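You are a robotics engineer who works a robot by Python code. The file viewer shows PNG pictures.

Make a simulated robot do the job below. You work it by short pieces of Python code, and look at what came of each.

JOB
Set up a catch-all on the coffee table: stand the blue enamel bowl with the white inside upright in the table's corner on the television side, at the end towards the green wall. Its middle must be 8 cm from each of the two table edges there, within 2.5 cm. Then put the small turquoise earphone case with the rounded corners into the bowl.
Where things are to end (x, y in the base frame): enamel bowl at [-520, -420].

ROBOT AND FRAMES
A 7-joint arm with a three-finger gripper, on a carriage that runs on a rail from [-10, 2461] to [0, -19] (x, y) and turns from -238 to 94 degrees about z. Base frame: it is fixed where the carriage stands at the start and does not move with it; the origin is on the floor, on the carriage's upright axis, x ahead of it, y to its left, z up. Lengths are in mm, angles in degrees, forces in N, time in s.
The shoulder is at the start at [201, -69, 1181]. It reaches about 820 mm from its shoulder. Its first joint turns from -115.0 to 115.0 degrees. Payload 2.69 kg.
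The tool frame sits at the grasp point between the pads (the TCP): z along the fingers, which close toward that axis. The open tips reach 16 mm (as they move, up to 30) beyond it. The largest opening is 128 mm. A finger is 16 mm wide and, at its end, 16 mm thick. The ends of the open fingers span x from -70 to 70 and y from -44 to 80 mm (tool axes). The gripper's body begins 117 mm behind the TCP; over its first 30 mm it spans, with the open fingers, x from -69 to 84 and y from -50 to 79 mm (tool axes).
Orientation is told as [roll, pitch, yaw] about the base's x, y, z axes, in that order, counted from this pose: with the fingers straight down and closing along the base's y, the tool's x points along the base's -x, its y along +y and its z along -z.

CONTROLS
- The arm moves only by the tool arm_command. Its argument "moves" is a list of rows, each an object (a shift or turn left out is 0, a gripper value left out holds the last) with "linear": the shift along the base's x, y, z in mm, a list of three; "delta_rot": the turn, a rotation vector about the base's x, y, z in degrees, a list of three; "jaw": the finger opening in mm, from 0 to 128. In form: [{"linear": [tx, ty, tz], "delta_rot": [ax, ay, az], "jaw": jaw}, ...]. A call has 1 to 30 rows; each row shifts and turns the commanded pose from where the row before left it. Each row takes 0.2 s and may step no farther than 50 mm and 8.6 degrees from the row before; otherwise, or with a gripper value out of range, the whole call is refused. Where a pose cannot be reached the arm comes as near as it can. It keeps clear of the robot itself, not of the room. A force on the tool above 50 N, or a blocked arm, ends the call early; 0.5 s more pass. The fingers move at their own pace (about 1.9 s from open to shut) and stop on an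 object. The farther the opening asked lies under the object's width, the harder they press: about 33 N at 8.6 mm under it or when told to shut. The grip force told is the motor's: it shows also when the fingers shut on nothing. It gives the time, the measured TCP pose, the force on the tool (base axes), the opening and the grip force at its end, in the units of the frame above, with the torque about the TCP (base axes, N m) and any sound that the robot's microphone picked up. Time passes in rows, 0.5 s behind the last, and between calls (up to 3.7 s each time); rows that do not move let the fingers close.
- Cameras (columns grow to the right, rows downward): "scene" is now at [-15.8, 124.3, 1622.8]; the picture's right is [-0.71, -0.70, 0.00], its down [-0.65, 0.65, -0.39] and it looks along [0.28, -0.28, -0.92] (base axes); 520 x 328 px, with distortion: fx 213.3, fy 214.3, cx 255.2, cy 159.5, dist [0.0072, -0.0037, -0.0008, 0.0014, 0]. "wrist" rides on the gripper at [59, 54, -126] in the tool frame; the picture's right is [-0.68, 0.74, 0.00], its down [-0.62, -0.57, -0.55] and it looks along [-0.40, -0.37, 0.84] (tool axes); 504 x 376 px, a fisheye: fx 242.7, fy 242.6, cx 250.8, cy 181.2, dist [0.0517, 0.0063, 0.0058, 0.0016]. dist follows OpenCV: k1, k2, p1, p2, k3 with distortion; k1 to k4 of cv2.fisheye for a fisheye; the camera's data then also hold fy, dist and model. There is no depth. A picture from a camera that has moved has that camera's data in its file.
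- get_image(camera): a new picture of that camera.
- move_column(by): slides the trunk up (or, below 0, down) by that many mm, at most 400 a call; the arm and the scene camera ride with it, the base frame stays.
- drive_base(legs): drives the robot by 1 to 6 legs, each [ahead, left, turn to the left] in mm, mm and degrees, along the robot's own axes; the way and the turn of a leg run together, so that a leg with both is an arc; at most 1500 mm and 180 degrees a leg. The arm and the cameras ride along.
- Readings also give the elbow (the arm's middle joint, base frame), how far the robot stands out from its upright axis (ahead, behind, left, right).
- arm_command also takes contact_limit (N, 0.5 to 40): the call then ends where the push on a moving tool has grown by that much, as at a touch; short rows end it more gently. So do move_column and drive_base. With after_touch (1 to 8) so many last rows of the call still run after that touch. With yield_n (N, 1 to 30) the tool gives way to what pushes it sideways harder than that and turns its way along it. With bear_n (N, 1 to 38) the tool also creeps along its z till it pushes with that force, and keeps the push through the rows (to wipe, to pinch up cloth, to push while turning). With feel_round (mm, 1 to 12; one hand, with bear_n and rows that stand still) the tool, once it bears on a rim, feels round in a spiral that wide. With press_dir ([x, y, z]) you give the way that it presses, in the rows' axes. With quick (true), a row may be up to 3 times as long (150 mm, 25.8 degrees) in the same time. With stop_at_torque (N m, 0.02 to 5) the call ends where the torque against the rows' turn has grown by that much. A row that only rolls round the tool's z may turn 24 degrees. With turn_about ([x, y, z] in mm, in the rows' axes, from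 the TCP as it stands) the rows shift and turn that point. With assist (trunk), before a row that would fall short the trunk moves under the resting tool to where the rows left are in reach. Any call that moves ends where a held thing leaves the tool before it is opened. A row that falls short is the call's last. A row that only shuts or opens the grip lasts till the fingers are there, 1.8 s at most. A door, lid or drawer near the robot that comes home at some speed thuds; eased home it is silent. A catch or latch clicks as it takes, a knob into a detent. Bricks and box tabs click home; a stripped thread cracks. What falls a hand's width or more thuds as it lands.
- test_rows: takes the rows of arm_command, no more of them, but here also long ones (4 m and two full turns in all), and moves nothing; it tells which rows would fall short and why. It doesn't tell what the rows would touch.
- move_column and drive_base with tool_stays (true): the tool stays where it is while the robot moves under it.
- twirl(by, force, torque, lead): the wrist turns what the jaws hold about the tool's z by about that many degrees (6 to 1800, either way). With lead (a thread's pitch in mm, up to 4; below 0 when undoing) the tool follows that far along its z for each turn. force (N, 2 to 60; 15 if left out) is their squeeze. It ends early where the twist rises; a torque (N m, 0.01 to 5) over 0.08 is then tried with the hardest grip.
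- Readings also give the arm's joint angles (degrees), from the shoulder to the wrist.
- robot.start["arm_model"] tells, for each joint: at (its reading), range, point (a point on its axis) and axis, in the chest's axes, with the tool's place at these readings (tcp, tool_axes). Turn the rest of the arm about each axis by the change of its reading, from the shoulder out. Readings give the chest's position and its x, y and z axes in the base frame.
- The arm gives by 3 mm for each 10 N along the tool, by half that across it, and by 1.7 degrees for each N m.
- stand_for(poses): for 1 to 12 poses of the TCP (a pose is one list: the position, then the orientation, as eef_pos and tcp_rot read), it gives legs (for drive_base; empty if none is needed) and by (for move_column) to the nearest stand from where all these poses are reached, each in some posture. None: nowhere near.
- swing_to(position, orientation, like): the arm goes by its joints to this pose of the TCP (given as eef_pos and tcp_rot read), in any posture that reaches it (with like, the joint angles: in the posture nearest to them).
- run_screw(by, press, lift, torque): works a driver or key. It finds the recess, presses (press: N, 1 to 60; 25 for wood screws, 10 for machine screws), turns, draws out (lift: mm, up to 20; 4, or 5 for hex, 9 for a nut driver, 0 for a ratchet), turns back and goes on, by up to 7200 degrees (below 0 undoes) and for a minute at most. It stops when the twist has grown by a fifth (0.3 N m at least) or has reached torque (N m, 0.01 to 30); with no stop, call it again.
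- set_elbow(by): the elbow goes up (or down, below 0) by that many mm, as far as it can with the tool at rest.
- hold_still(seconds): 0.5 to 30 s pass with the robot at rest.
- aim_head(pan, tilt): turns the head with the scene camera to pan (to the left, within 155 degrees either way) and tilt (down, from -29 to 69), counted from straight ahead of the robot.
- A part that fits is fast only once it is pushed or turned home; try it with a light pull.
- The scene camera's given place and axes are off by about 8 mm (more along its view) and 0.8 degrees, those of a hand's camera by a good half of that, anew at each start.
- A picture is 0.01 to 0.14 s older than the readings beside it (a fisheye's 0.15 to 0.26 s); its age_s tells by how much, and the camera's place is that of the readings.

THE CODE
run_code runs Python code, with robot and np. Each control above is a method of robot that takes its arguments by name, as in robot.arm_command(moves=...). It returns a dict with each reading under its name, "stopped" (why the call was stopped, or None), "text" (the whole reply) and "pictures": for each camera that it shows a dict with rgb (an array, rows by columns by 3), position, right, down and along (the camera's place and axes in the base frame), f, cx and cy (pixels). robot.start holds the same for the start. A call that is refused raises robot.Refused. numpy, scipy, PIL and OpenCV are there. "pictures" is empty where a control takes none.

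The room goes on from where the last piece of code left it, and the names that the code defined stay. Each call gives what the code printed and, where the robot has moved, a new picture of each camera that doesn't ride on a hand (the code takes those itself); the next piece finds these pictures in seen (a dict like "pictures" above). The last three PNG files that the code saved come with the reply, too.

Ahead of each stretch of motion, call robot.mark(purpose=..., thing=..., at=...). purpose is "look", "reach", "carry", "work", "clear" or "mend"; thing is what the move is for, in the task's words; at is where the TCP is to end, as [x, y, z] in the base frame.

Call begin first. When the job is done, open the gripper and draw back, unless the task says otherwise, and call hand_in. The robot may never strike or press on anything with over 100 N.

Request:
begin()

```text
The code runs in /workdir/runs/start0.
time: 0.0
eef_pos: [578.8, -247.8, 1124.2]
tcp_rot: [0.0, 0.1, 0.0]
wrist_force: [0.1, 0.0, 0.1]
ft_torque: [0.01, 0.0, -0.02]
opening: 127.9
gripper_force: 0.1
joint angles: [26.0, -0.6, 32.4, 71.2, -27.1, 91.2, -52.5]
elbow: [366.6, -146.7, 1425.7]
trunk travel left (down, up): [-818.0, 172.0]
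robot x, y, heading: [-0.7, 1.7, 0.2]
stands out: [659.0, 219.0, 2671.0, 307.0]
chest position: [-0.7, -0.4, 1200.3]
chest axes: [[1.0, 0.0, 0.0], [0.0, 1.0, 0.0], [0.0, 0.0, 1.0]]
head pan, tilt: [-45.2, 66.7]
at 0 s; pictures: scene
```

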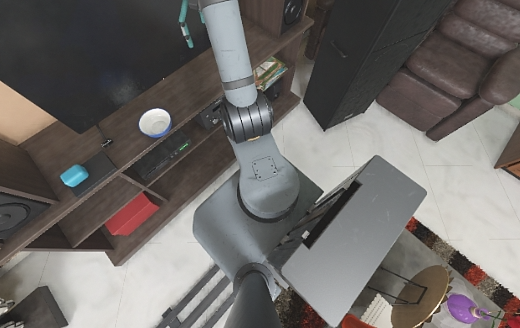

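```python
import cv2, json
from PIL import Image
print({k:(v if k not in('pictures',) else list(v.keys())) for k,v in robot.start.items()})
def sv(p,name,s=2):
    im=Image.fromarray(np.asarray(p['rgb']).astype(np.uint8)); im=im.resize((im.width*s,im.height*s),Image.LANCZOS); im.save(name)
r=robot.get_image(camera='scene'); s0=r['pictures']['scene']; print({k:v for k,v in s0.items() if k!='rgb'})
sv(s0,'s0.png',3)
r=robot.get_image(camera='wrist'); w0=r['pictures']['wrist']; print({k:v for k,v in w0.items() if k!='rgb'})
sv(w0,'w0.png',2)
```

```text
{'stopped': None, 'text': 'time: 0.0\neef_pos: [578.8, -247.8, 1124.2]\ntcp_rot: [0.0, 0.1, 0.0]\nwrist_force: [0.1, 0.0, 0.1]\nft_torque: [0.01, 0.0, -0.02]\nopening: 127.9\ngripper_force: 0.1\njoint angles: [26.0, -0.6, 32.4, 71.2, -27.1, 91.2, -52.5]\nelbow: [366.6, -146.7, 1425.7]\ntrunk travel left (down, up): [-818.0, 172.0]\nrobot x, y, heading: [-0.7, 1.7, 0.2]\nstands out: [659.0, 219.0, 2671.0, 307.0]\nchest position: [-0.7, -0.4, 1200.3]\nchest axes: [[1.0, 0.0, 0.0], [0.0, 1.0, 0.0], [0.0, 0.0, 1.0]]\nhead pan, tilt: [-45.2, 66.7]', 'time': 0.0, 'eef_pos': [578.8, -247.8, 1124.2], 'tcp_rot': [0.0, 0.1, 0.0], 'wrist_force': [0.1, 0.0, 0.1], 'ft_torque': [0.01, 0.0, -0.02], 'opening': 127.9, 'gripper_force': 0.1, 'joint angles': [26.0, -0.6, 32.4, 71.2, -27.1, 91.2, -52.5], 'elbow': [366.6, -146.7, 1425.7], 'trunk travel left (down, up)': [-818.0, 172.0], 'robot x, y, heading': [-0.7, 1.7, 0.2], 'stands out': [659.0, 219.0, 2671.0, 307.0], 'chest position': [-0.7, -0.4, 1200.3], 'chest axes': [[1.0, 0.0, 0.0], [0.0, 1.0, 0.0], [0.0, 0.0, 1.0]], 'head pan, tilt': [-45.2, 66.7], 'pictures': ['scene', 'wrist'], 'arm_model': {'at': [26.04, -0.63, 32.38, 71.17, -27.06, 91.21, -52.47], 'range': [[-112.0, 112.0], [-135.0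, 135.0], [-18.0, 155.0], [2.0, 147.0], [-164.0, 164.0], [-164.0, 164.0], [-172.0, 172.0]], 'point': [[60.0, 0.0, -100.0], [201.1, -68.9, -20.0], [201.1, -68.9, 0.0], [366.8, -147.7, 223.7], [439.7, -182.3, 240.4], [578.9, -248.4, 203.2], [578.9, -248.4, 133.2]], 'axis': [[0.0, 0.0, -1.0], [0.0, 0.0, -1.0], [0.4291, 0.9033, 0.0], [0.4291, 0.9033, 0.0], [0.8781, -0.4171, -0.2343], [0.6867, 0.5275, -0.5002], [0.0, 0.0, -1.0]], 'slides': [False, False, False, False, False, False, False], 'tcp': [578.9, -248.4, -76.8], 'tool_axes': [[-1.0, -0.0001, 0.0], [-0.0001, 1.0, 0.0], [0.0, 0.0, -1.0]]}}
{'position': array([ -15.8,  124.3, 1622.8]), 'right': array([-0.7097, -0.7045,  0.    ]), 'down': array([-0.6473,  0.652 , -0.3949]), 'along': array([ 0.2782, -0.2802, -0.9187]), 'f': 213.3, 'cx': 255.2, 'cy': 159.5, 'fy': 214.3, 'dist': array([ 0.0072, -0.0037, -0.0008,  0.0014,  0.    ]), 'model': 'radial', 'age_s': 0.027}
{'position': array([ 520.1, -193.8, 1251. ]), 'right': array([0.6767, 0.7362, 0.0013]), 'down': array([ 0.615 , -0.5663,  0.5487]), 'along': array([ 0.4047, -0.3704, -0.836 ]), 'f': 242.7, 'cx': 250.8, 'cy': 181.2, 'fy': 242.6, 'dist': array([0.0517, 0.0063, 0.0058, 0.0016]), 'model': 'fisheye', 'age_s': 0.243}
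at 0 s; pictures: s0.png, w0.png
```

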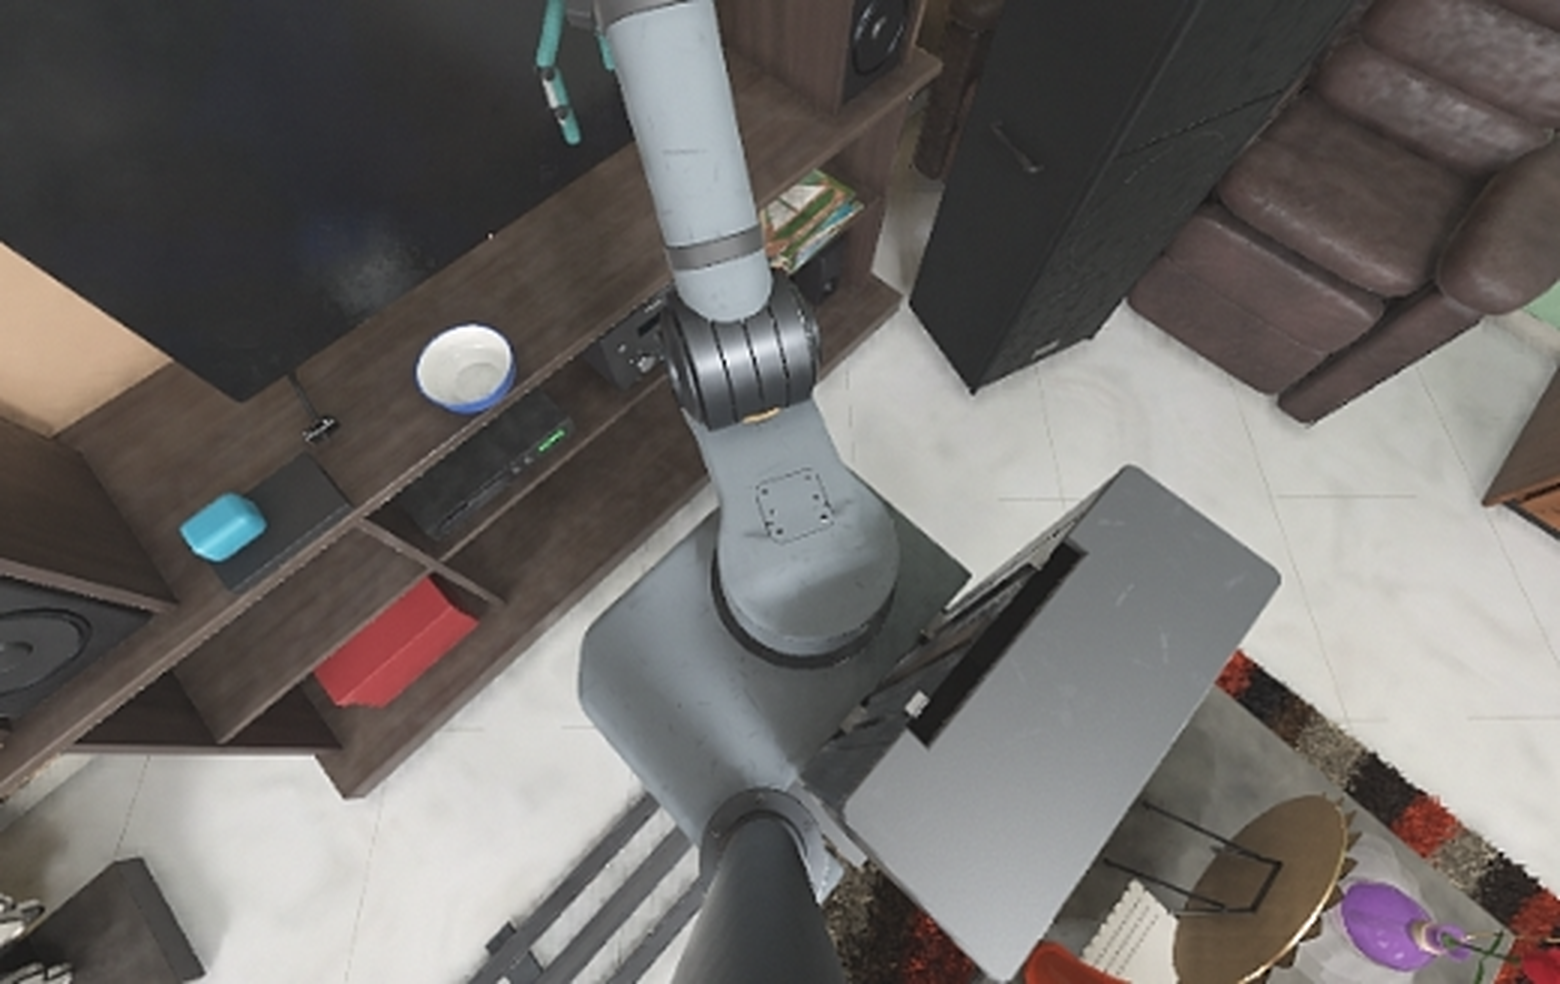

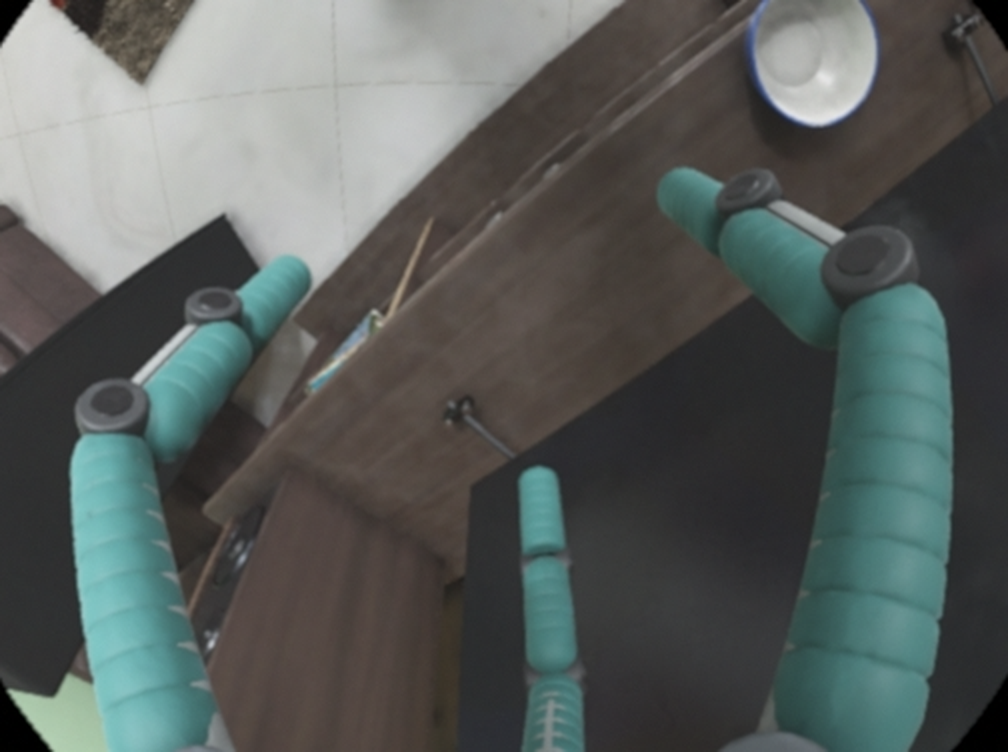

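```python
def ray(p,u,v):
    K=np.array([[p['f'],0,p['cx']],[0,p['fy'],p['cy']],[0,0,1.]])
    pt=np.array([[[u,v]]],float)
    if p['model']=='fisheye': n=cv2.fisheye.undistortPoints(pt,K,np.array(p['dist'],float))[0,0]
    else: n=cv2.undistortPoints(pt,K,np.array(p['dist'],float))[0,0]
    d=n[0]*np.array(p['right'])+n[1]*np.array(p['down'])+np.array(p['along'])
    return np.array(p['position'],float),d/np.linalg.norm(d)
def onz(p,u,v,z):
    o,d=ray(p,u,v); return o+d*(z-o[2])/d[2]
def proj(p,X):
    X=np.atleast_2d(np.array(X,float))-np.array(p['position'])
    C=np.stack([X@np.array(p['right']),X@np.array(p['down']),X@np.array(p['along'])],1)
    K=np.array([[p['f'],0,p['cx']],[0,p['fy'],p['cy']],[0,0,1.]])
    if p['model']=='fisheye':
        r=np.hypot(C[:,0],C[:,1]); th=np.arctan2(r,C[:,2]); k=p['dist']
        td=th*(1+k[0]*th**2+k[1]*th**4+k[2]*th**6+k[3]*th**8)
        return np.stack([p['f']*td*C[:,0]/r+p['cx'],p['fy']*td*C[:,1]/r+p['cy']],1)
    return cv2.projectPoints(C.reshape(-1,1,3),np.zeros(3),np.zeros(3),K,np.array(p['dist'],float))[0][:,0]
def tri(obs):
    A=np.zeros((3,3));b=np.zeros(3);rs=[]
    for p,u,v in obs:
        o,d=ray(p,u,v); M=np.eye(3)-np.outer(d,d); A+=M;b+=M@o; rs.append((o,M))
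    X=np.linalg.solve(A,b); return X,[np.linalg.norm(M@(X-o)) for o,M in rs]
def crop(p,box,name,s=8,pts=None):
    im=Image.fromarray(np.asarray(p['rgb']).astype(np.uint8)).crop(box); im=im.resize((im.width*s,im.height*s),Image.BICUBIC)
    a=np.array(im)
    if pts is not None:
        for u,v in pts: cv2.circle(a,(int(round((u-box[0]+.5)*s)),int(round((v-box[1]+.5)*s))),2,(255,0,0),-1)
    Image.fromarray(a).save(name)
np.set_printoptions(precision=1,suppress=True)
X,e=tri([(s0,465/3-.33,364/3-.33),(w0,813/2-.25,53/2-.25)]);print(X,e)
print('tv foot',tri([(s0,321/3-.33,429/3-.33),(w0,962/2-.25,30/2-.25)]))
for u,v in[(416,372),(515,358),(470,323),(460,405)]: print(onz(s0,u/3-.33,v/3-.33,X[2]))
crop(s0,(50,95,185,205),'c1.png',8)
crop(w0,(350,0,504,100),'c2.png',7)
```

```text
[684.2  58.6 801.4] [np.float64(5.452962255319084), np.float64(5.452962255319117)]
tv foot (array([781.3, 278.3, 759.4]), [np.float64(2.5603758993123664), np.float64(2.5603758993125267)])
[730.7 121.5 801.4]
[645.3   1.5 801.4]
[747.4  12.4 801.4]
[636.4 107.4 801.4]
at 0 s; pictures: c1.png, c2.png
```

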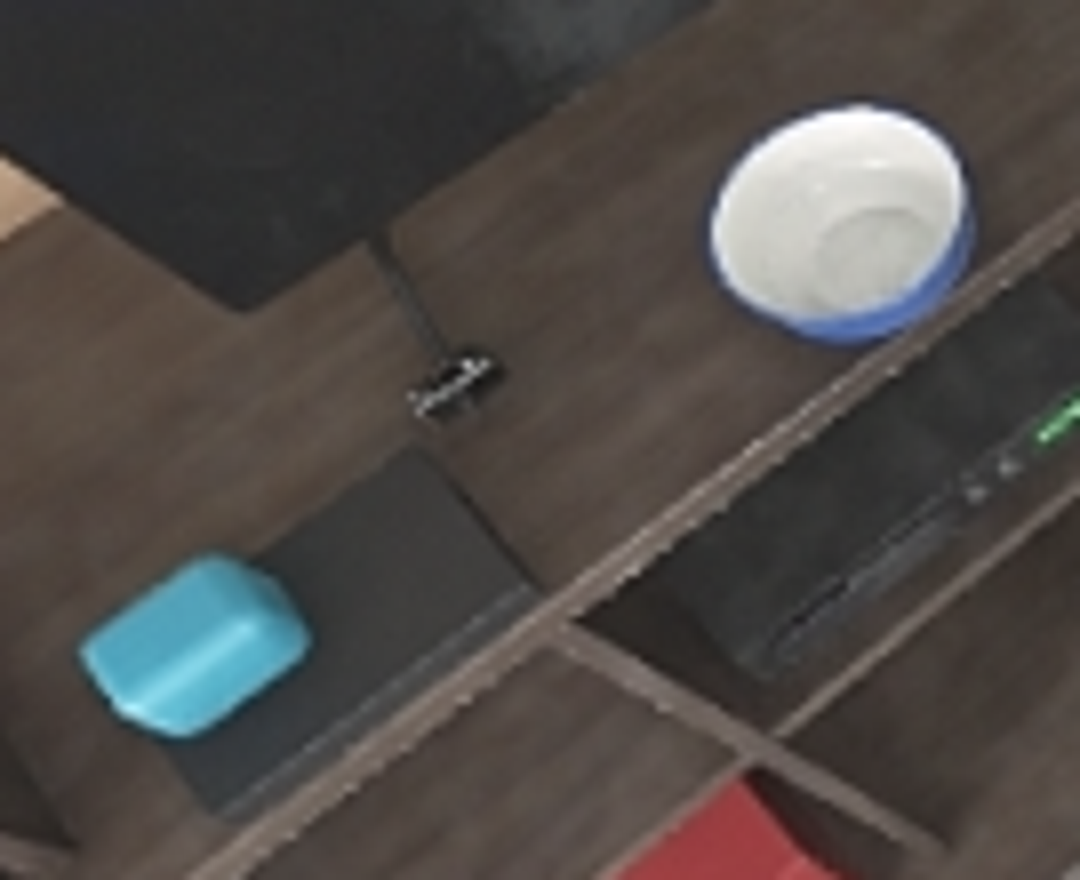

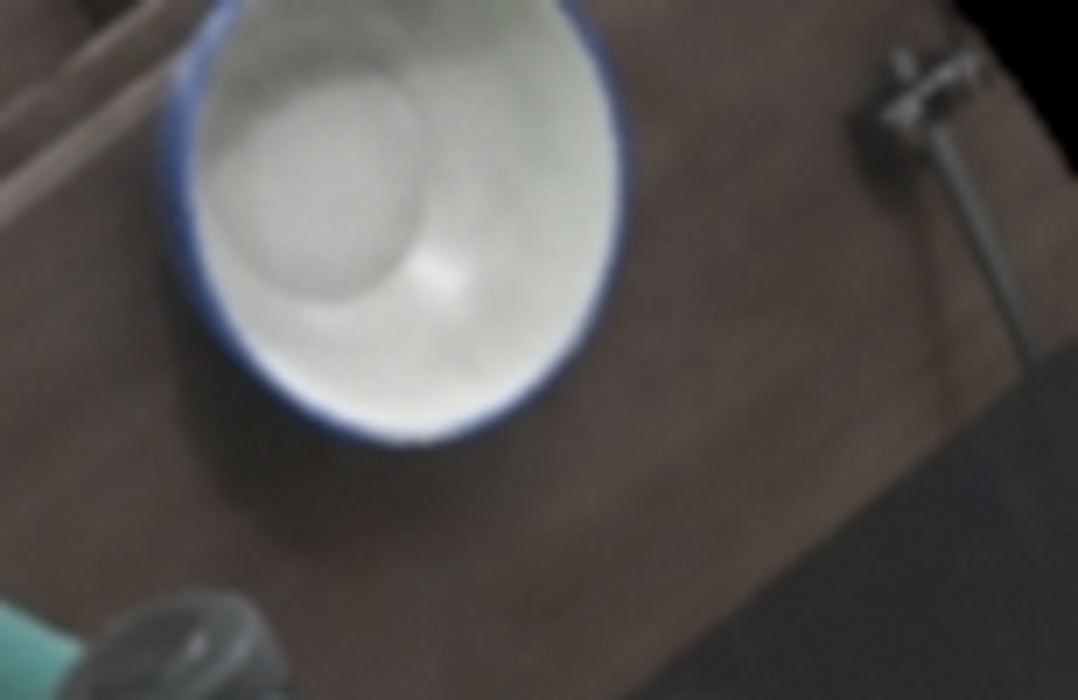

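```python
robot.mark(purpose='look',thing='coffee table',at=[578.8,-247.8,1124.2])
r=robot.aim_head(pan=-150,tilt=55); print(r['text'])
s1=robot.get_image(camera='scene')['pictures']['scene']; print({k:v for k,v in s1.items() if k!='rgb'}); sv(s1,'s1.png',3)
```

```text
time: 2.2
eef_pos: [578.8, -247.8, 1124.2]
tcp_rot: [0.0, 0.1, 0.0]
wrist_force: [0.2, 0.0, -0.6]
ft_torque: [-0.04, 0.0, 0.02]
opening: 127.9
gripper_force: 0.0
joint angles: [26.0, -0.6, 32.4, 71.2, -27.1, 91.2, -52.5]
elbow: [366.6, -146.7, 1425.7]
trunk travel left (down, up): [-818.0, 172.0]
robot x, y, heading: [-0.7, 1.7, 0.2]
stands out: [659.0, 218.0, 2671.0, 307.0]
chest position: [-0.7, -0.4, 1200.3]
chest axes: [[1.0, 0.0, 0.0], [0.0, 1.0, 0.0], [0.0, 0.0, 1.0]]
head pan, tilt: [-150.1, 55.0]
{'position': array([-127.6,  129.8, 1637.2]), 'right': array([-0.5,  0.9,  0. ]), 'down': array([ 0.7,  0.4, -0.6]), 'along': array([-0.5, -0.3, -0.8]), 'f': 213.3, 'cx': 255.2, 'cy': 159.5, 'fy': 214.3, 'dist': array([ 0., -0., -0.,  0.,  0.]), 'model': 'radial', 'age_s': 0.048}
at 2 s; pictures: scene, s1.png
```

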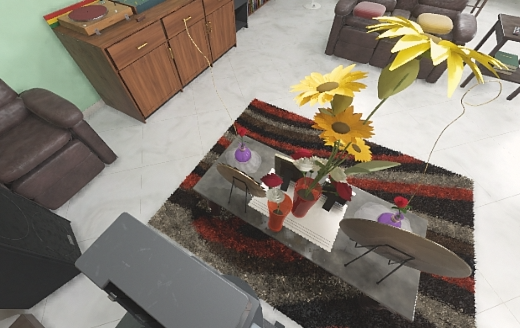

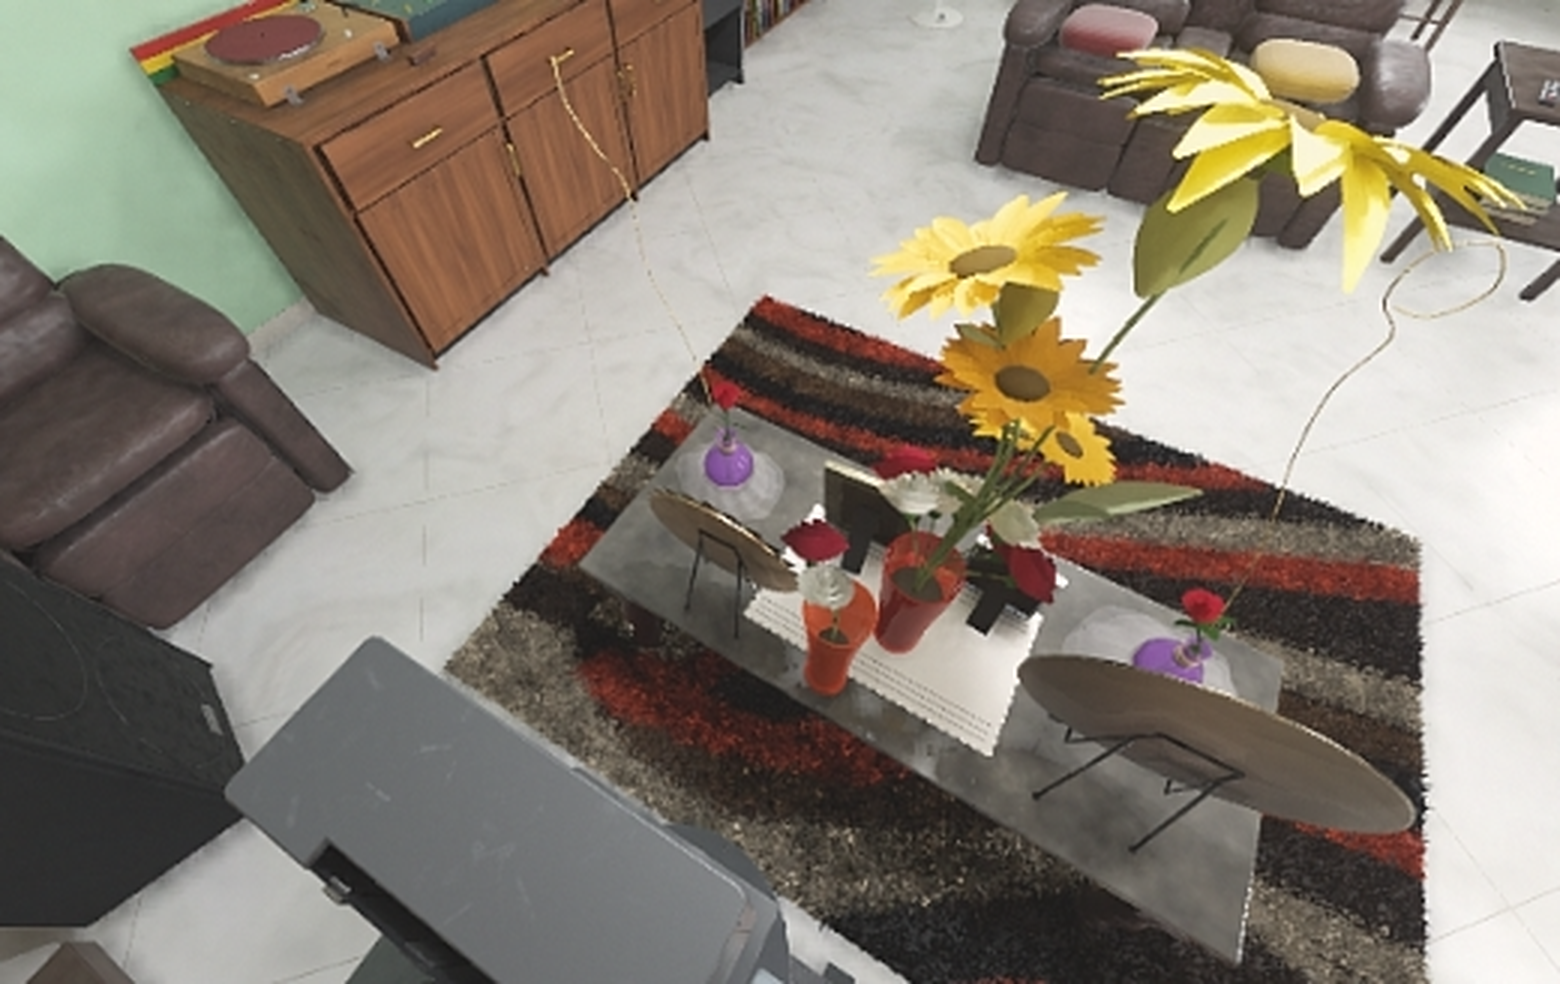

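```python
def P3(u,v): return u/3-1/3,v/3-1/3
for z in (350,400,450,500):
    print(z,[onz(s1,*P3(u,v),z) for u,v in[(579,567),(1238,964),(1284,660),(722,400)]])
print('vase',tri([(s0,*P3(1385,925)),(s1,*P3(728,465))]))
print('stand',tri([(s0,*P3(1281,862)),(s1,*P3(699,531))]),tri([(s0,*P3(1255,911)),(s1,*P3(738,549))]))
print('feet',tri([(s0,*P3(1145,805)),(s1,*P3(687,609))]),tri([(s0,*P3(1105,862)),(s1,*P3(738,637))]))
crop(s1,(175,110,305,240),'c1.png',8)
crop(s0,(340,200,520,328),'c2.png',7)
```

```text
350 [array([-491.4, -565.1,  350. ]), array([-465.8,  804.9,  350. ]), array([-1045.7,   819.3,   350. ]), array([-1073.1,  -552.6,   350. ])]
400 [array([-477.3, -538.1,  400. ]), array([-452.7,  778.7,  400. ]), array([-1010. ,   792.6,   400. ]), array([-1036.3,  -526.1,   400. ])]
450 [array([-463.1, -511.1,  450. ]), array([-439.5,  752.5,  450. ]), array([-974.3,  765.8,  450. ]), array([-999.6, -499.6,  450. ])]
500 [array([-449. , -484.1,  500. ]), array([-426.4,  726.3,  500. ]), array([-938.7,  739. ,  500. ]), array([-962.9, -473.1,  500. ])]
vase (array([-750. , -315.4,  595.7]), [np.float64(3.1783205138873165), np.float64(3.178320513887409)])
stand (array([-521.6, -220. ,  756.1]), [np.float64(1.1596605819353867), np.float64(1.1596605819355263)]) (array([-531.7, -156.2,  742. ]), [np.float64(1.11926390766926), np.float64(1.1192639076692528)])
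feet (array([-473.9, -237.6,  525.1]), [np.float64(2.9204810372010233), np.float64(2.920481037201153)]) (array([-485.1, -135.8,  494.1]), [np.float64(1.7102723159591142), np.float64(1.7102723159590458)])
at 2 s; pictures: c1.png, c2.png
```

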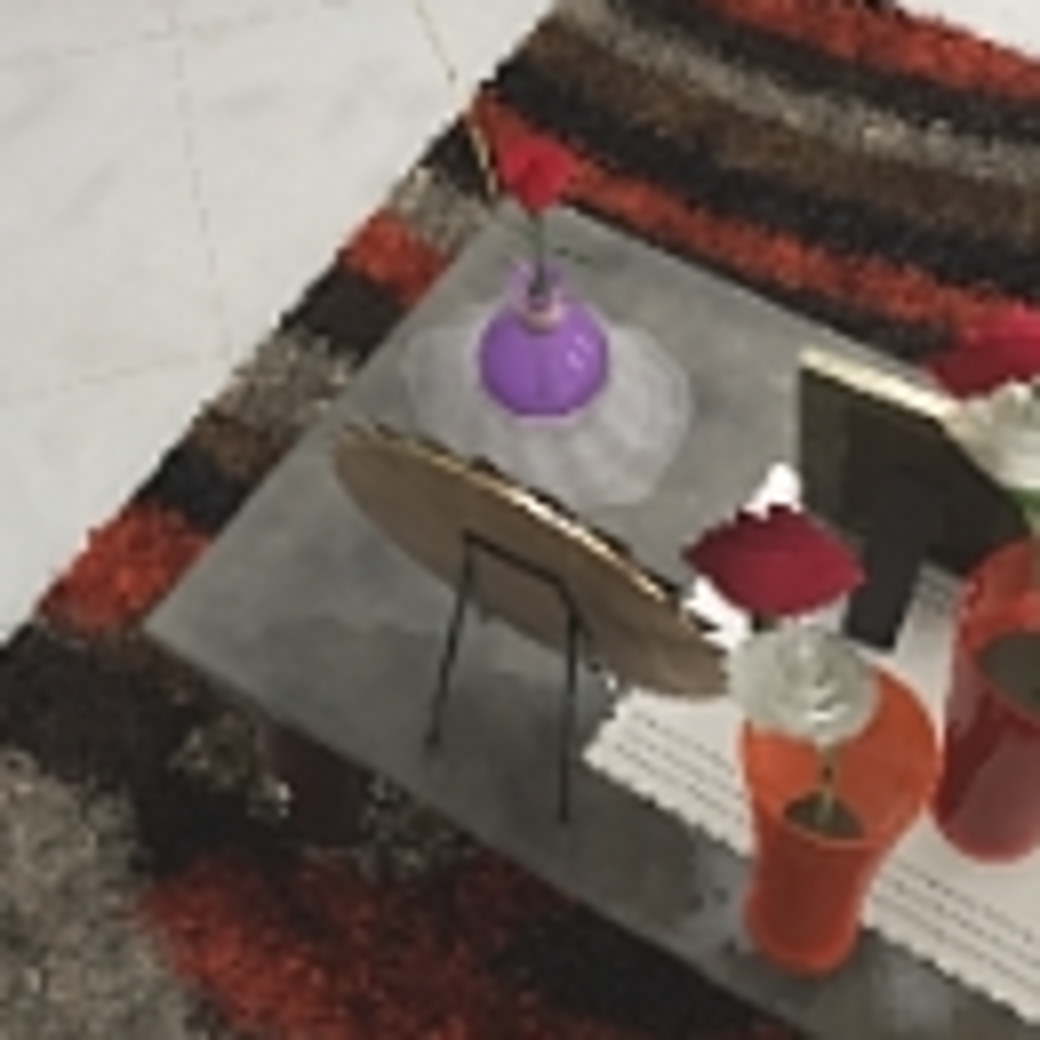

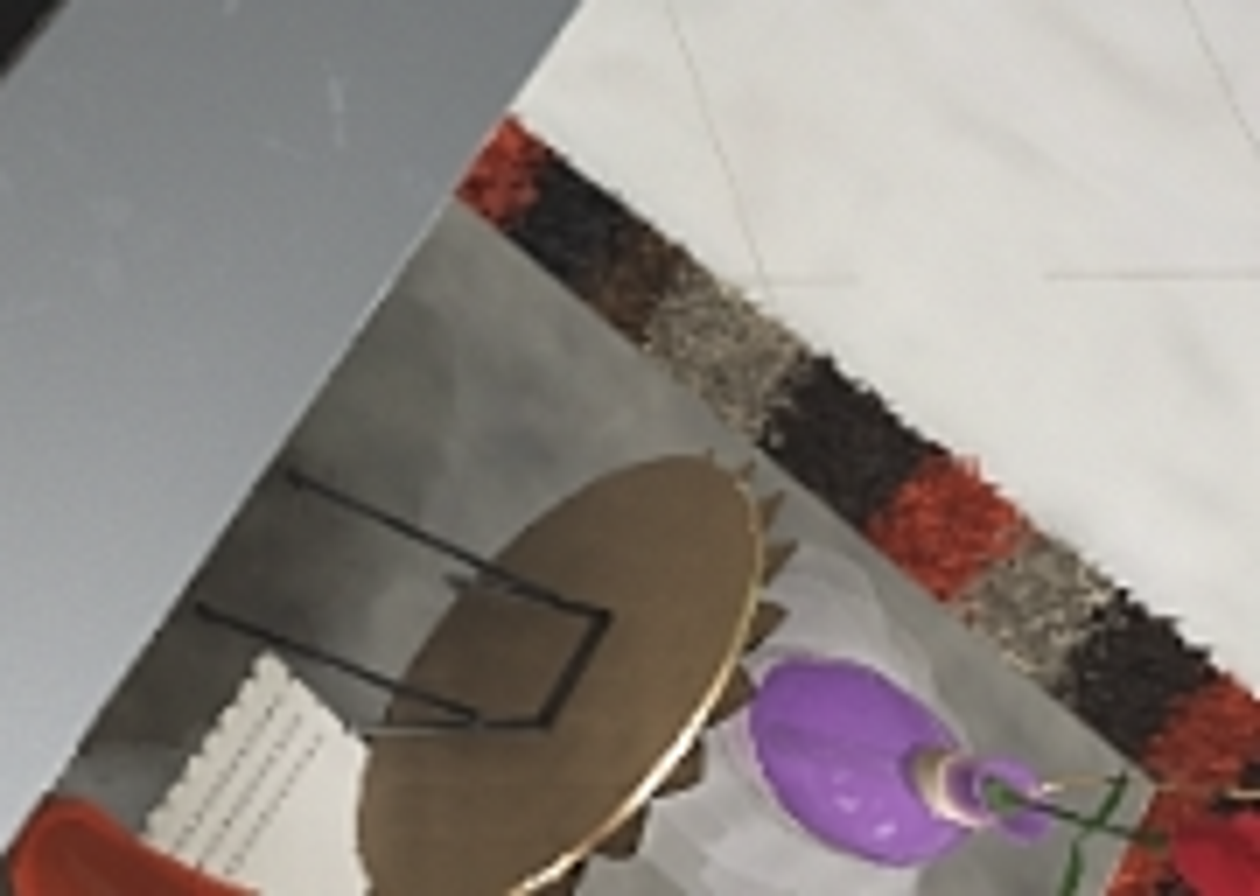

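```python
robot.mark(purpose='look',thing='blue enamel bowl and earphone case',at=[578.8,-247.8,1124.2])
r=robot.aim_head(pan=20,tilt=45)
s2=robot.get_image(camera='scene')['pictures']['scene']; print({k:v for k,v in s2.items() if k!='rgb'}); sv(s2,'s2.png',3)
print(proj(s2,[[684,59,801],[730,450,800]]))
```

```text
{'position': array([  23.4,  199.2, 1652. ]), 'right': array([ 0.3, -0.9,  0. ]), 'down': array([-0.7, -0.2, -0.7]), 'along': array([ 0.7,  0.2, -0.7]), 'f': 213.3, 'cx': 255.2, 'cy': 159.5, 'fy': 214.3, 'dist': array([ 0., -0., -0.,  0.,  0.]), 'model': 'radial', 'age_s': 0.03}
[[331.4 201.8]
 [256.6 173.4]]
at 5 s; pictures: scene, s2.png
```

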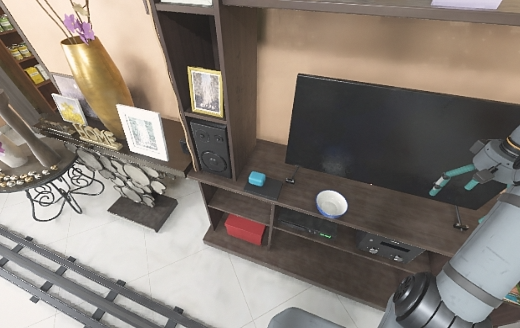

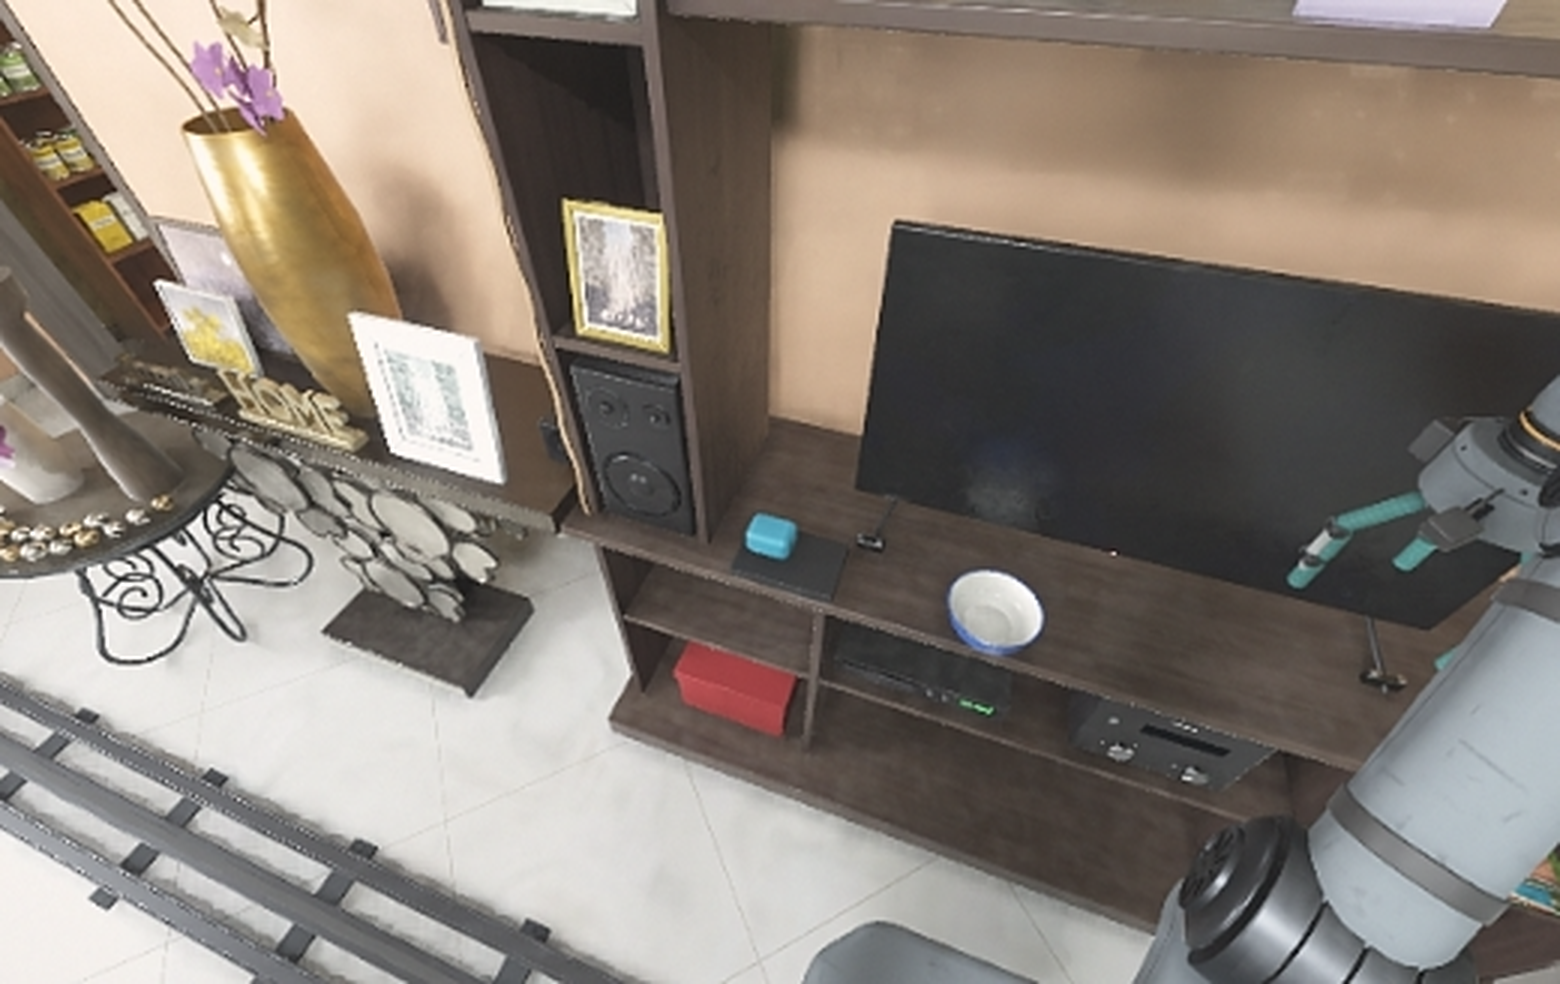

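```python
from scipy.optimize import least_squares
from scipy.ndimage import map_coordinates
from scipy.spatial.transform import Rotation as Rot
def rim_pts(p,c,rmax,n=48):
    # edge between white inside and blue/dark outside, red channel
    a=np.asarray(p['rgb'])[:,:,0].astype(float); out=[]
    for t in np.linspace(0,2*np.pi,n,endpoint=False):
        rr=np.arange(3,rmax,0.1); u=c[0]+rr*np.cos(t); v=c[1]+rr*np.sin(t)
        ok=(u>1)&(v>1)&(u<a.shape[1]-2)&(v<a.shape[0]-2)
        u=u[ok];v=v[ok]
        if len(u)<30: continue
        s=map_coordinates(a,[v,u],order=1); g=s[15:]-s[:-15]; i=np.argmin(g)
        if g[i]<-35 and i<len(g)-5: out.append((u[i+7],v[i+7]))
    return np.array(out)
def fit_circle(obs,x0):
    def f(x):
        res=[]
        for p,pts in obs:
            for u,v in pts:
                X=onz(p,u,v,x[2]); res.append(np.hypot(X[0]-x[0],X[1]-x[1])-x[3])
        return np.array(res)
    s=least_squares(f,x0,loss='soft_l1',f_scale=2); return s.x,np.std(s.fun)
R0=rim_pts(s0,(155,121),22);R2=rim_pts(s2,(331,203),22);RW=rim_pts(w0,(406,28),45)
print(fit_circle([(s0,R0),(w0,RW)],[684,59,800,70]))
print(fit_circle([(s2,R2),(w0,RW)],[684,59,800,70]))
for p,pts in[(s0,R0),(s2,R2),(w0,RW)]:
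  for z in (790,800,810):
    Q=np.array([onz(p,u,v,z) for u,v in pts]); s=least_squares(lambda x:np.hypot(Q[:,0]-x[0],Q[:,1]-x[1])-x[2],[684,59,70]); print(z,s.x,np.std(s.fun).round(1))
# floor of the bowl
print('floor',tri([(s0,50+878/8-.5,95+252/8-.5),(w0,350+315/7-.5,180/7-.5)]))
print('feet',tri([(s2,*P3(871,541)),(w0,962/2-.25,30/2-.25)]),tri([(s2,*P3(1383,680)),(w0,460/2-.25,411/2-.25)]))
print('tv corner',tri([(s2,*P3(1428,629)),(w0,472/2-.25,487/2-.25)]))
crop(s2,(235,160,355,225),'c1.png',11,R2)
crop(w0,(350,0,504,100),'c2.png',7,RW)
```

```text
(array([688.7,  60.6, 802.5,  69.3]), np.float64(3.3559717116568546))
(array([682.3,  59.5, 801.7,  69.9]), np.float64(3.72271574958893))
790 [701.3  61.4  71.3] 1.2
800 [692.7  62.2  70.5] 1.2
810 [684.1  63.   69.6] 1.1
790 [690.5  57.5  71.6] 4.8
800 [682.7  59.2  70.8] 4.7
810 [675.   60.8  70. ] 4.7
790 [686.1  66.   71.7] 0.4
800 [682.5  60.4  70.1] 0.4
810 [678.9  54.7  68.6] 0.4
floor (array([680.4,  56.6, 762.5]), [np.float64(4.677806632105777), np.float64(4.6778066321058125)])
feet (array([779.5, 275.9, 760.2]), [np.float64(1.146116663669468), np.float64(1.1461166636696023)]) (array([ 767.2, -491.4,  776.7]), [np.float64(0.405873565443906), np.float64(0.40587356544381065)])
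tv corner (array([ 832. , -529.5,  837.1]), [np.float64(1.3563627572640755), np.float64(1.3563627572640795)])
at 5 s; pictures: c1.png, c2.png
```

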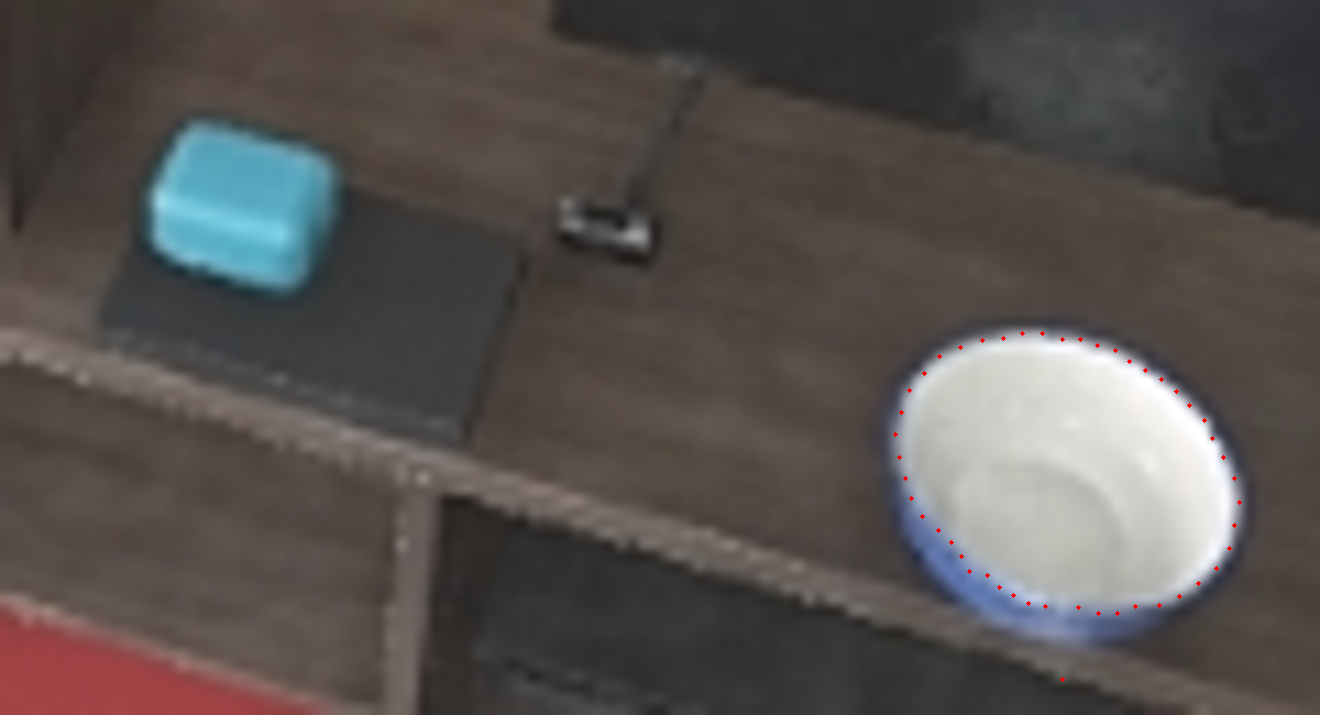

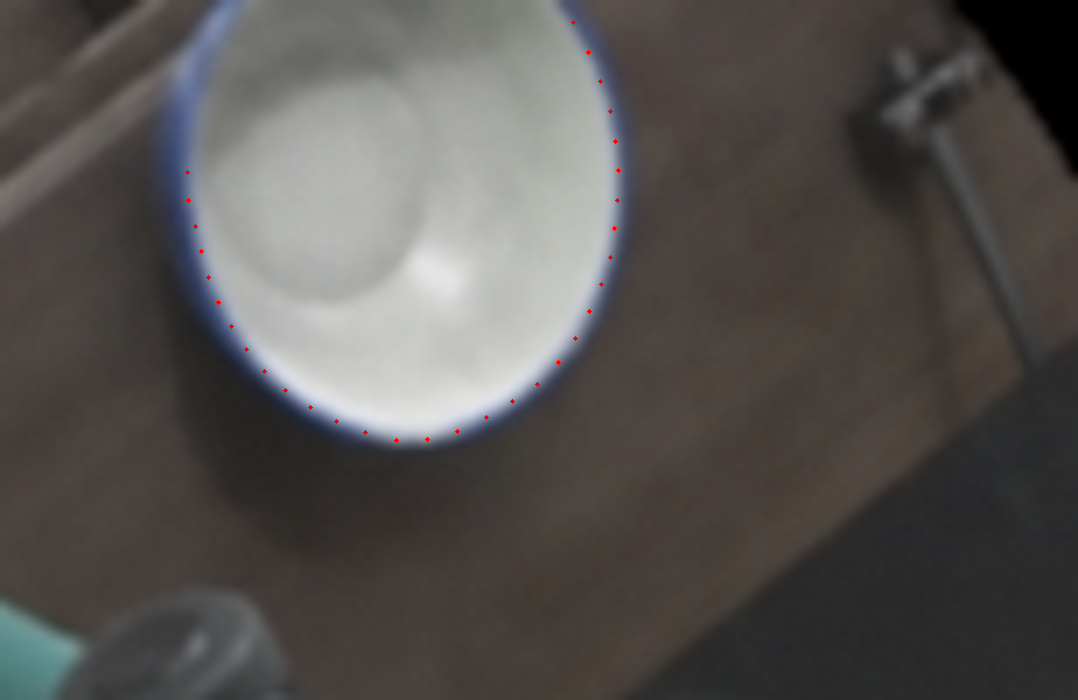

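```python
A=[(175+u/8-.5,110+v/8-.5) for u,v in[(335,455),(345,435),(400,438),(480,470),(560,520),(650,585),(725,680),(690,695),(600,675),(480,605),(400,545),(350,490)]]
B=[(340+u/7-.5,200+v/7-.5) for u,v in[(700,455),(745,490),(762,560),(740,660),(690,745),(620,820),(520,890),(360,830),(390,700),(470,570),(560,495),(640,460)]]
def f(x,zb):
    n=np.array([np.cos(x[4])*np.cos(x[5]),np.sin(x[4])*np.cos(x[5]),np.sin(x[5])]);res=[]
    for p,pts in((s1,A),(s0,B)):
        for u,v in pts:
            o,d=ray(p,u,v); X=o+d*((x[:3]-o)@n)/(d@n); res.append(np.linalg.norm(X-x[:3])-x[3])
    res.append(x[2]-x[3]*np.cos(x[5])-zb); return res
for zb in (480,510):
    s=least_squares(f,[-560,-190,670,170,0,-0.25],args=(zb,)); print(s.x[:4],np.degrees(s.x[4:]),np.std(s.fun))
R00=np.diag([-1.,1,-1])
def Rof(rpy): return Rot.from_euler('xyz',rpy,degrees=True).as_matrix()@R00
def rpyof(R): return Rot.from_matrix(R@R00.T).as_euler('xyz',degrees=True)
def rimpose(c,ang,tilt,rad,z,single_out=True):
    e=np.array([np.cos(np.radians(ang)),np.sin(np.radians(ang)),0]); t=np.radians(tilt)
    zt=-e*np.sin(t)-np.array([0,0,np.cos(t)]); y=e*np.cos(t)-np.array([0,0,np.sin(t)])
    if not single_out: y=-y
    R=np.stack([np.cross(y,zt),y,zt],1); return np.array([c[0],c[1],z])+e*rad,R
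def rows(p0,R0_,p1,R1,jaw=None,step=45,rstep=8,n=None):
    d=np.array(p1,float)-np.array(p0,float); rv=Rot.from_matrix(R1@R0_.T).as_rotvec(degrees=True)
    if n is None: n=int(max(1,np.ceil(np.linalg.norm(d)/step),np.ceil(np.linalg.norm(rv)/rstep)))
    out=[]
    for i in range(n):
        m={'linear':(d/n).tolist(),'delta_rot':(rv/n).tolist()}
        if jaw is not None: m['jaw']=float(jaw)
        out.append(m)
    return out
p_now=np.array(robot.start['eef_pos']);R_now=Rof(robot.start['tcp_rot'])
for ang,so in[(90,True),(135,True),(180,True),(180,False),(225,False)]:
    p,R=rimpose((683,60),ang,18,70,803,so)
    print(ang,so,p,rpyof(R),robot.test_rows(moves=rows(p_now,R_now,p,R))['text'])
for ang,so in[(-45,True),(0,True),(-45,False),(0,False)]:
    p,R=rimpose((-525,-418),ang,18,70,540,so)
    print(ang,so,rpyof(R),robot.stand_for(poses=[[*p,*rpyof(R)],[*(p+[0,0,120]),*rpyof(R)]])['text'])
for z in(780,800,820):
    print([onz(s2,235+u/11-.5,160+v/11-.5,z) for u,v in[(192,115),(342,158),(296,238),(148,195)]])
print([onz(s2,235+u/11-.5,160+v/11-.5,750) for u,v in[(20,235),(0,325),(430,460),(98,330),(465,440),(528,240)]])
```

```text
[-570.9 -215.3  642.7  150.2] [ 0. -8.] 6.787680025995611
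[-561.3 -208.8  662.5  146.9] [-0.1 -8. ] 4.56732050652312
90 True [683. 130. 803.] [-18.   0.  -0.] every row is in reach
135 True [633.5 109.5 803. ] [-18.   0.  45.] every row is in reach
180 True [613.  60. 803.] [-18.   0.  90.] every row is in reach
180 False [613.  60. 803.] [ 18.   0. -90.] every row is in reach
225 False [633.5  10.5 803. ] [ 18.   0. -45.] every row is in reach
-45 True [ -18.    0. -135.] legs: [[0.1, -16.5, 0.0], [0.0, 0.0, -90.0]]
by: -300.0
0 True [-18.   0. -90.] legs: [[0.0, 0.0, -90.0]]
by: -200.0
-45 False [18.  0. 45.] legs: [[0.1, -16.5, 0.0], [0.0, 0.0, -90.0]]
by: -300.0
0 False [18.  0. 90.] legs: [[0.0, 0.0, -90.0]]
by: -200.0
[array([761.8, 488.3, 780. ]), array([760.5, 408.8, 780. ]), array([705. , 413.8, 780. ]), array([705.5, 490. , 780. ])]
[array([744.8, 481.7, 800. ]), array([743.6, 404. , 800. ]), array([689.3, 408.8, 800. ]), array([689.9, 483.3, 800. ])]
[array([727.9, 475.1, 820. ]), array([726.7, 399.2, 820. ]), array([673.7, 403.9, 820. ]), array([674.3, 476.6, 820. ])]
[array([683.2, 550. , 750. ]), array([629.3, 536.8, 750. ]), array([627., 322., 750.]), array([642.7, 491.7, 750. ]), array([642.9, 310. , 750. ]), array([766.6, 313.2, 750. ])]
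at 5 s; pictures: scene
```

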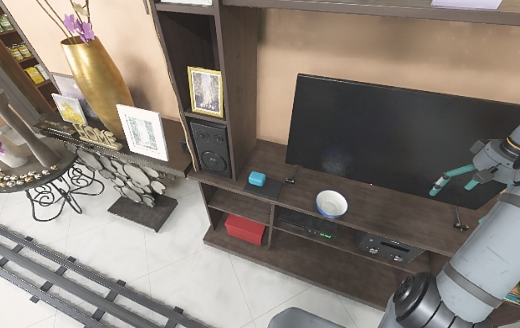

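```python
print('tower floor',[onz(s0,*P3(u,v),0) for u,v in[(975,393),(910,305),(1092,338)]])
def smooth(p0,Ra,p1,Rb,jaw=None,vmax=45,wmax=8,via=None,nmin=1):
    p0=np.array(p0,float);p1=np.array(p1,float); rv=Rot.from_matrix(Rb@Ra.T).as_rotvec(degrees=True)
    C=[p0]+([] if via is None else [np.array(v,float) for v in via])+[p1]
    def bez(t):
        Q=list(C)
        while len(Q)>1: Q=[a*(1-t)+b*t for a,b in zip(Q[:-1],Q[1:])]
        return Q[0]
    for n in range(nmin,31):
        w=np.minimum(1,np.minimum(np.arange(1,n+1),np.arange(n,0,-1))/2.5); t=np.r_[0,np.cumsum(w)/w.sum()]
        P=np.array([bez(x) for x in t]); D=np.diff(P,axis=0)
        if np.linalg.norm(D,axis=1).max()<=vmax and np.linalg.norm(rv)*np.diff(t).max()<=wmax: break
    else: raise ValueError('too long')
    out=[]
    for d,dt in zip(D,np.diff(t)):
        m={'linear':d.tolist(),'delta_rot':(rv*dt).tolist()}
        if jaw is not None: m['jaw']=float(jaw)
        out.append(m)
    return out
def pose(r): return np.array(r['eef_pos'],float),Rof(r['tcp_rot'])
def wimg(): return robot.get_image(camera='wrist')['pictures']['wrist']
def simg(): return robot.get_image(camera='scene')['pictures']['scene']
ANG=160
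pg,Rg=rimpose((683,60),ANG,18,71,803,False)
pre=pg-Rg[:,2]*105
mv=smooth(p_now,R_now,pre,Rg,jaw=64,via=[pre-Rg[:,2]*130+[0,-60,0]])
t=robot.test_rows(moves=mv)['text'];print(pre,len(mv),t)
if t.startswith('every'):
    robot.mark(purpose='reach',thing='blue enamel bowl',at=pg.tolist())
    r=robot.arm_command(moves=mv);print(r['text'])
    w1=wimg();sv(w1,'w1.png',3)
```

```text
tower floor [array([ 236.3, -994. ,    0. ]), array([  573.7, -1103.6,     0. ]), array([  102.6, -1396.1,     0. ])]
[585.8  95.4 902.9] 16 every row is in reach
time: 9.0
eef_pos: [584.7, 95.2, 901.7]
tcp_rot: [17.8, -0.3, -110.0]
wrist_force: [-0.3, 0.1, 0.1]
ft_torque: [0.03, 0.01, 0.01]
opening: 63.9
gripper_force: 0.0
joint angles: [-64.8, 67.4, 49.6, 103.4, -32.6, 13.0, 132.2]
elbow: [369.7, 131.4, 1357.0]
joints allow a turn about the tool's z of: [60.0, -360.0]
trunk travel left (down, up): [-818.0, 172.0]
robot x, y, heading: [-0.7, 1.7, 0.2]
stands out: [640.0, 219.0, 2671.0, 230.0]
chest position: [-0.3, -0.6, 1200.3]
chest axes: [[1.0, 0.0, -0.0004], [0.0, 1.0, 0.0002], [0.0004, -0.0002, 1.0]]
head pan, tilt: [20.1, 44.9]
at 9 s; pictures: scene, w1.png
```

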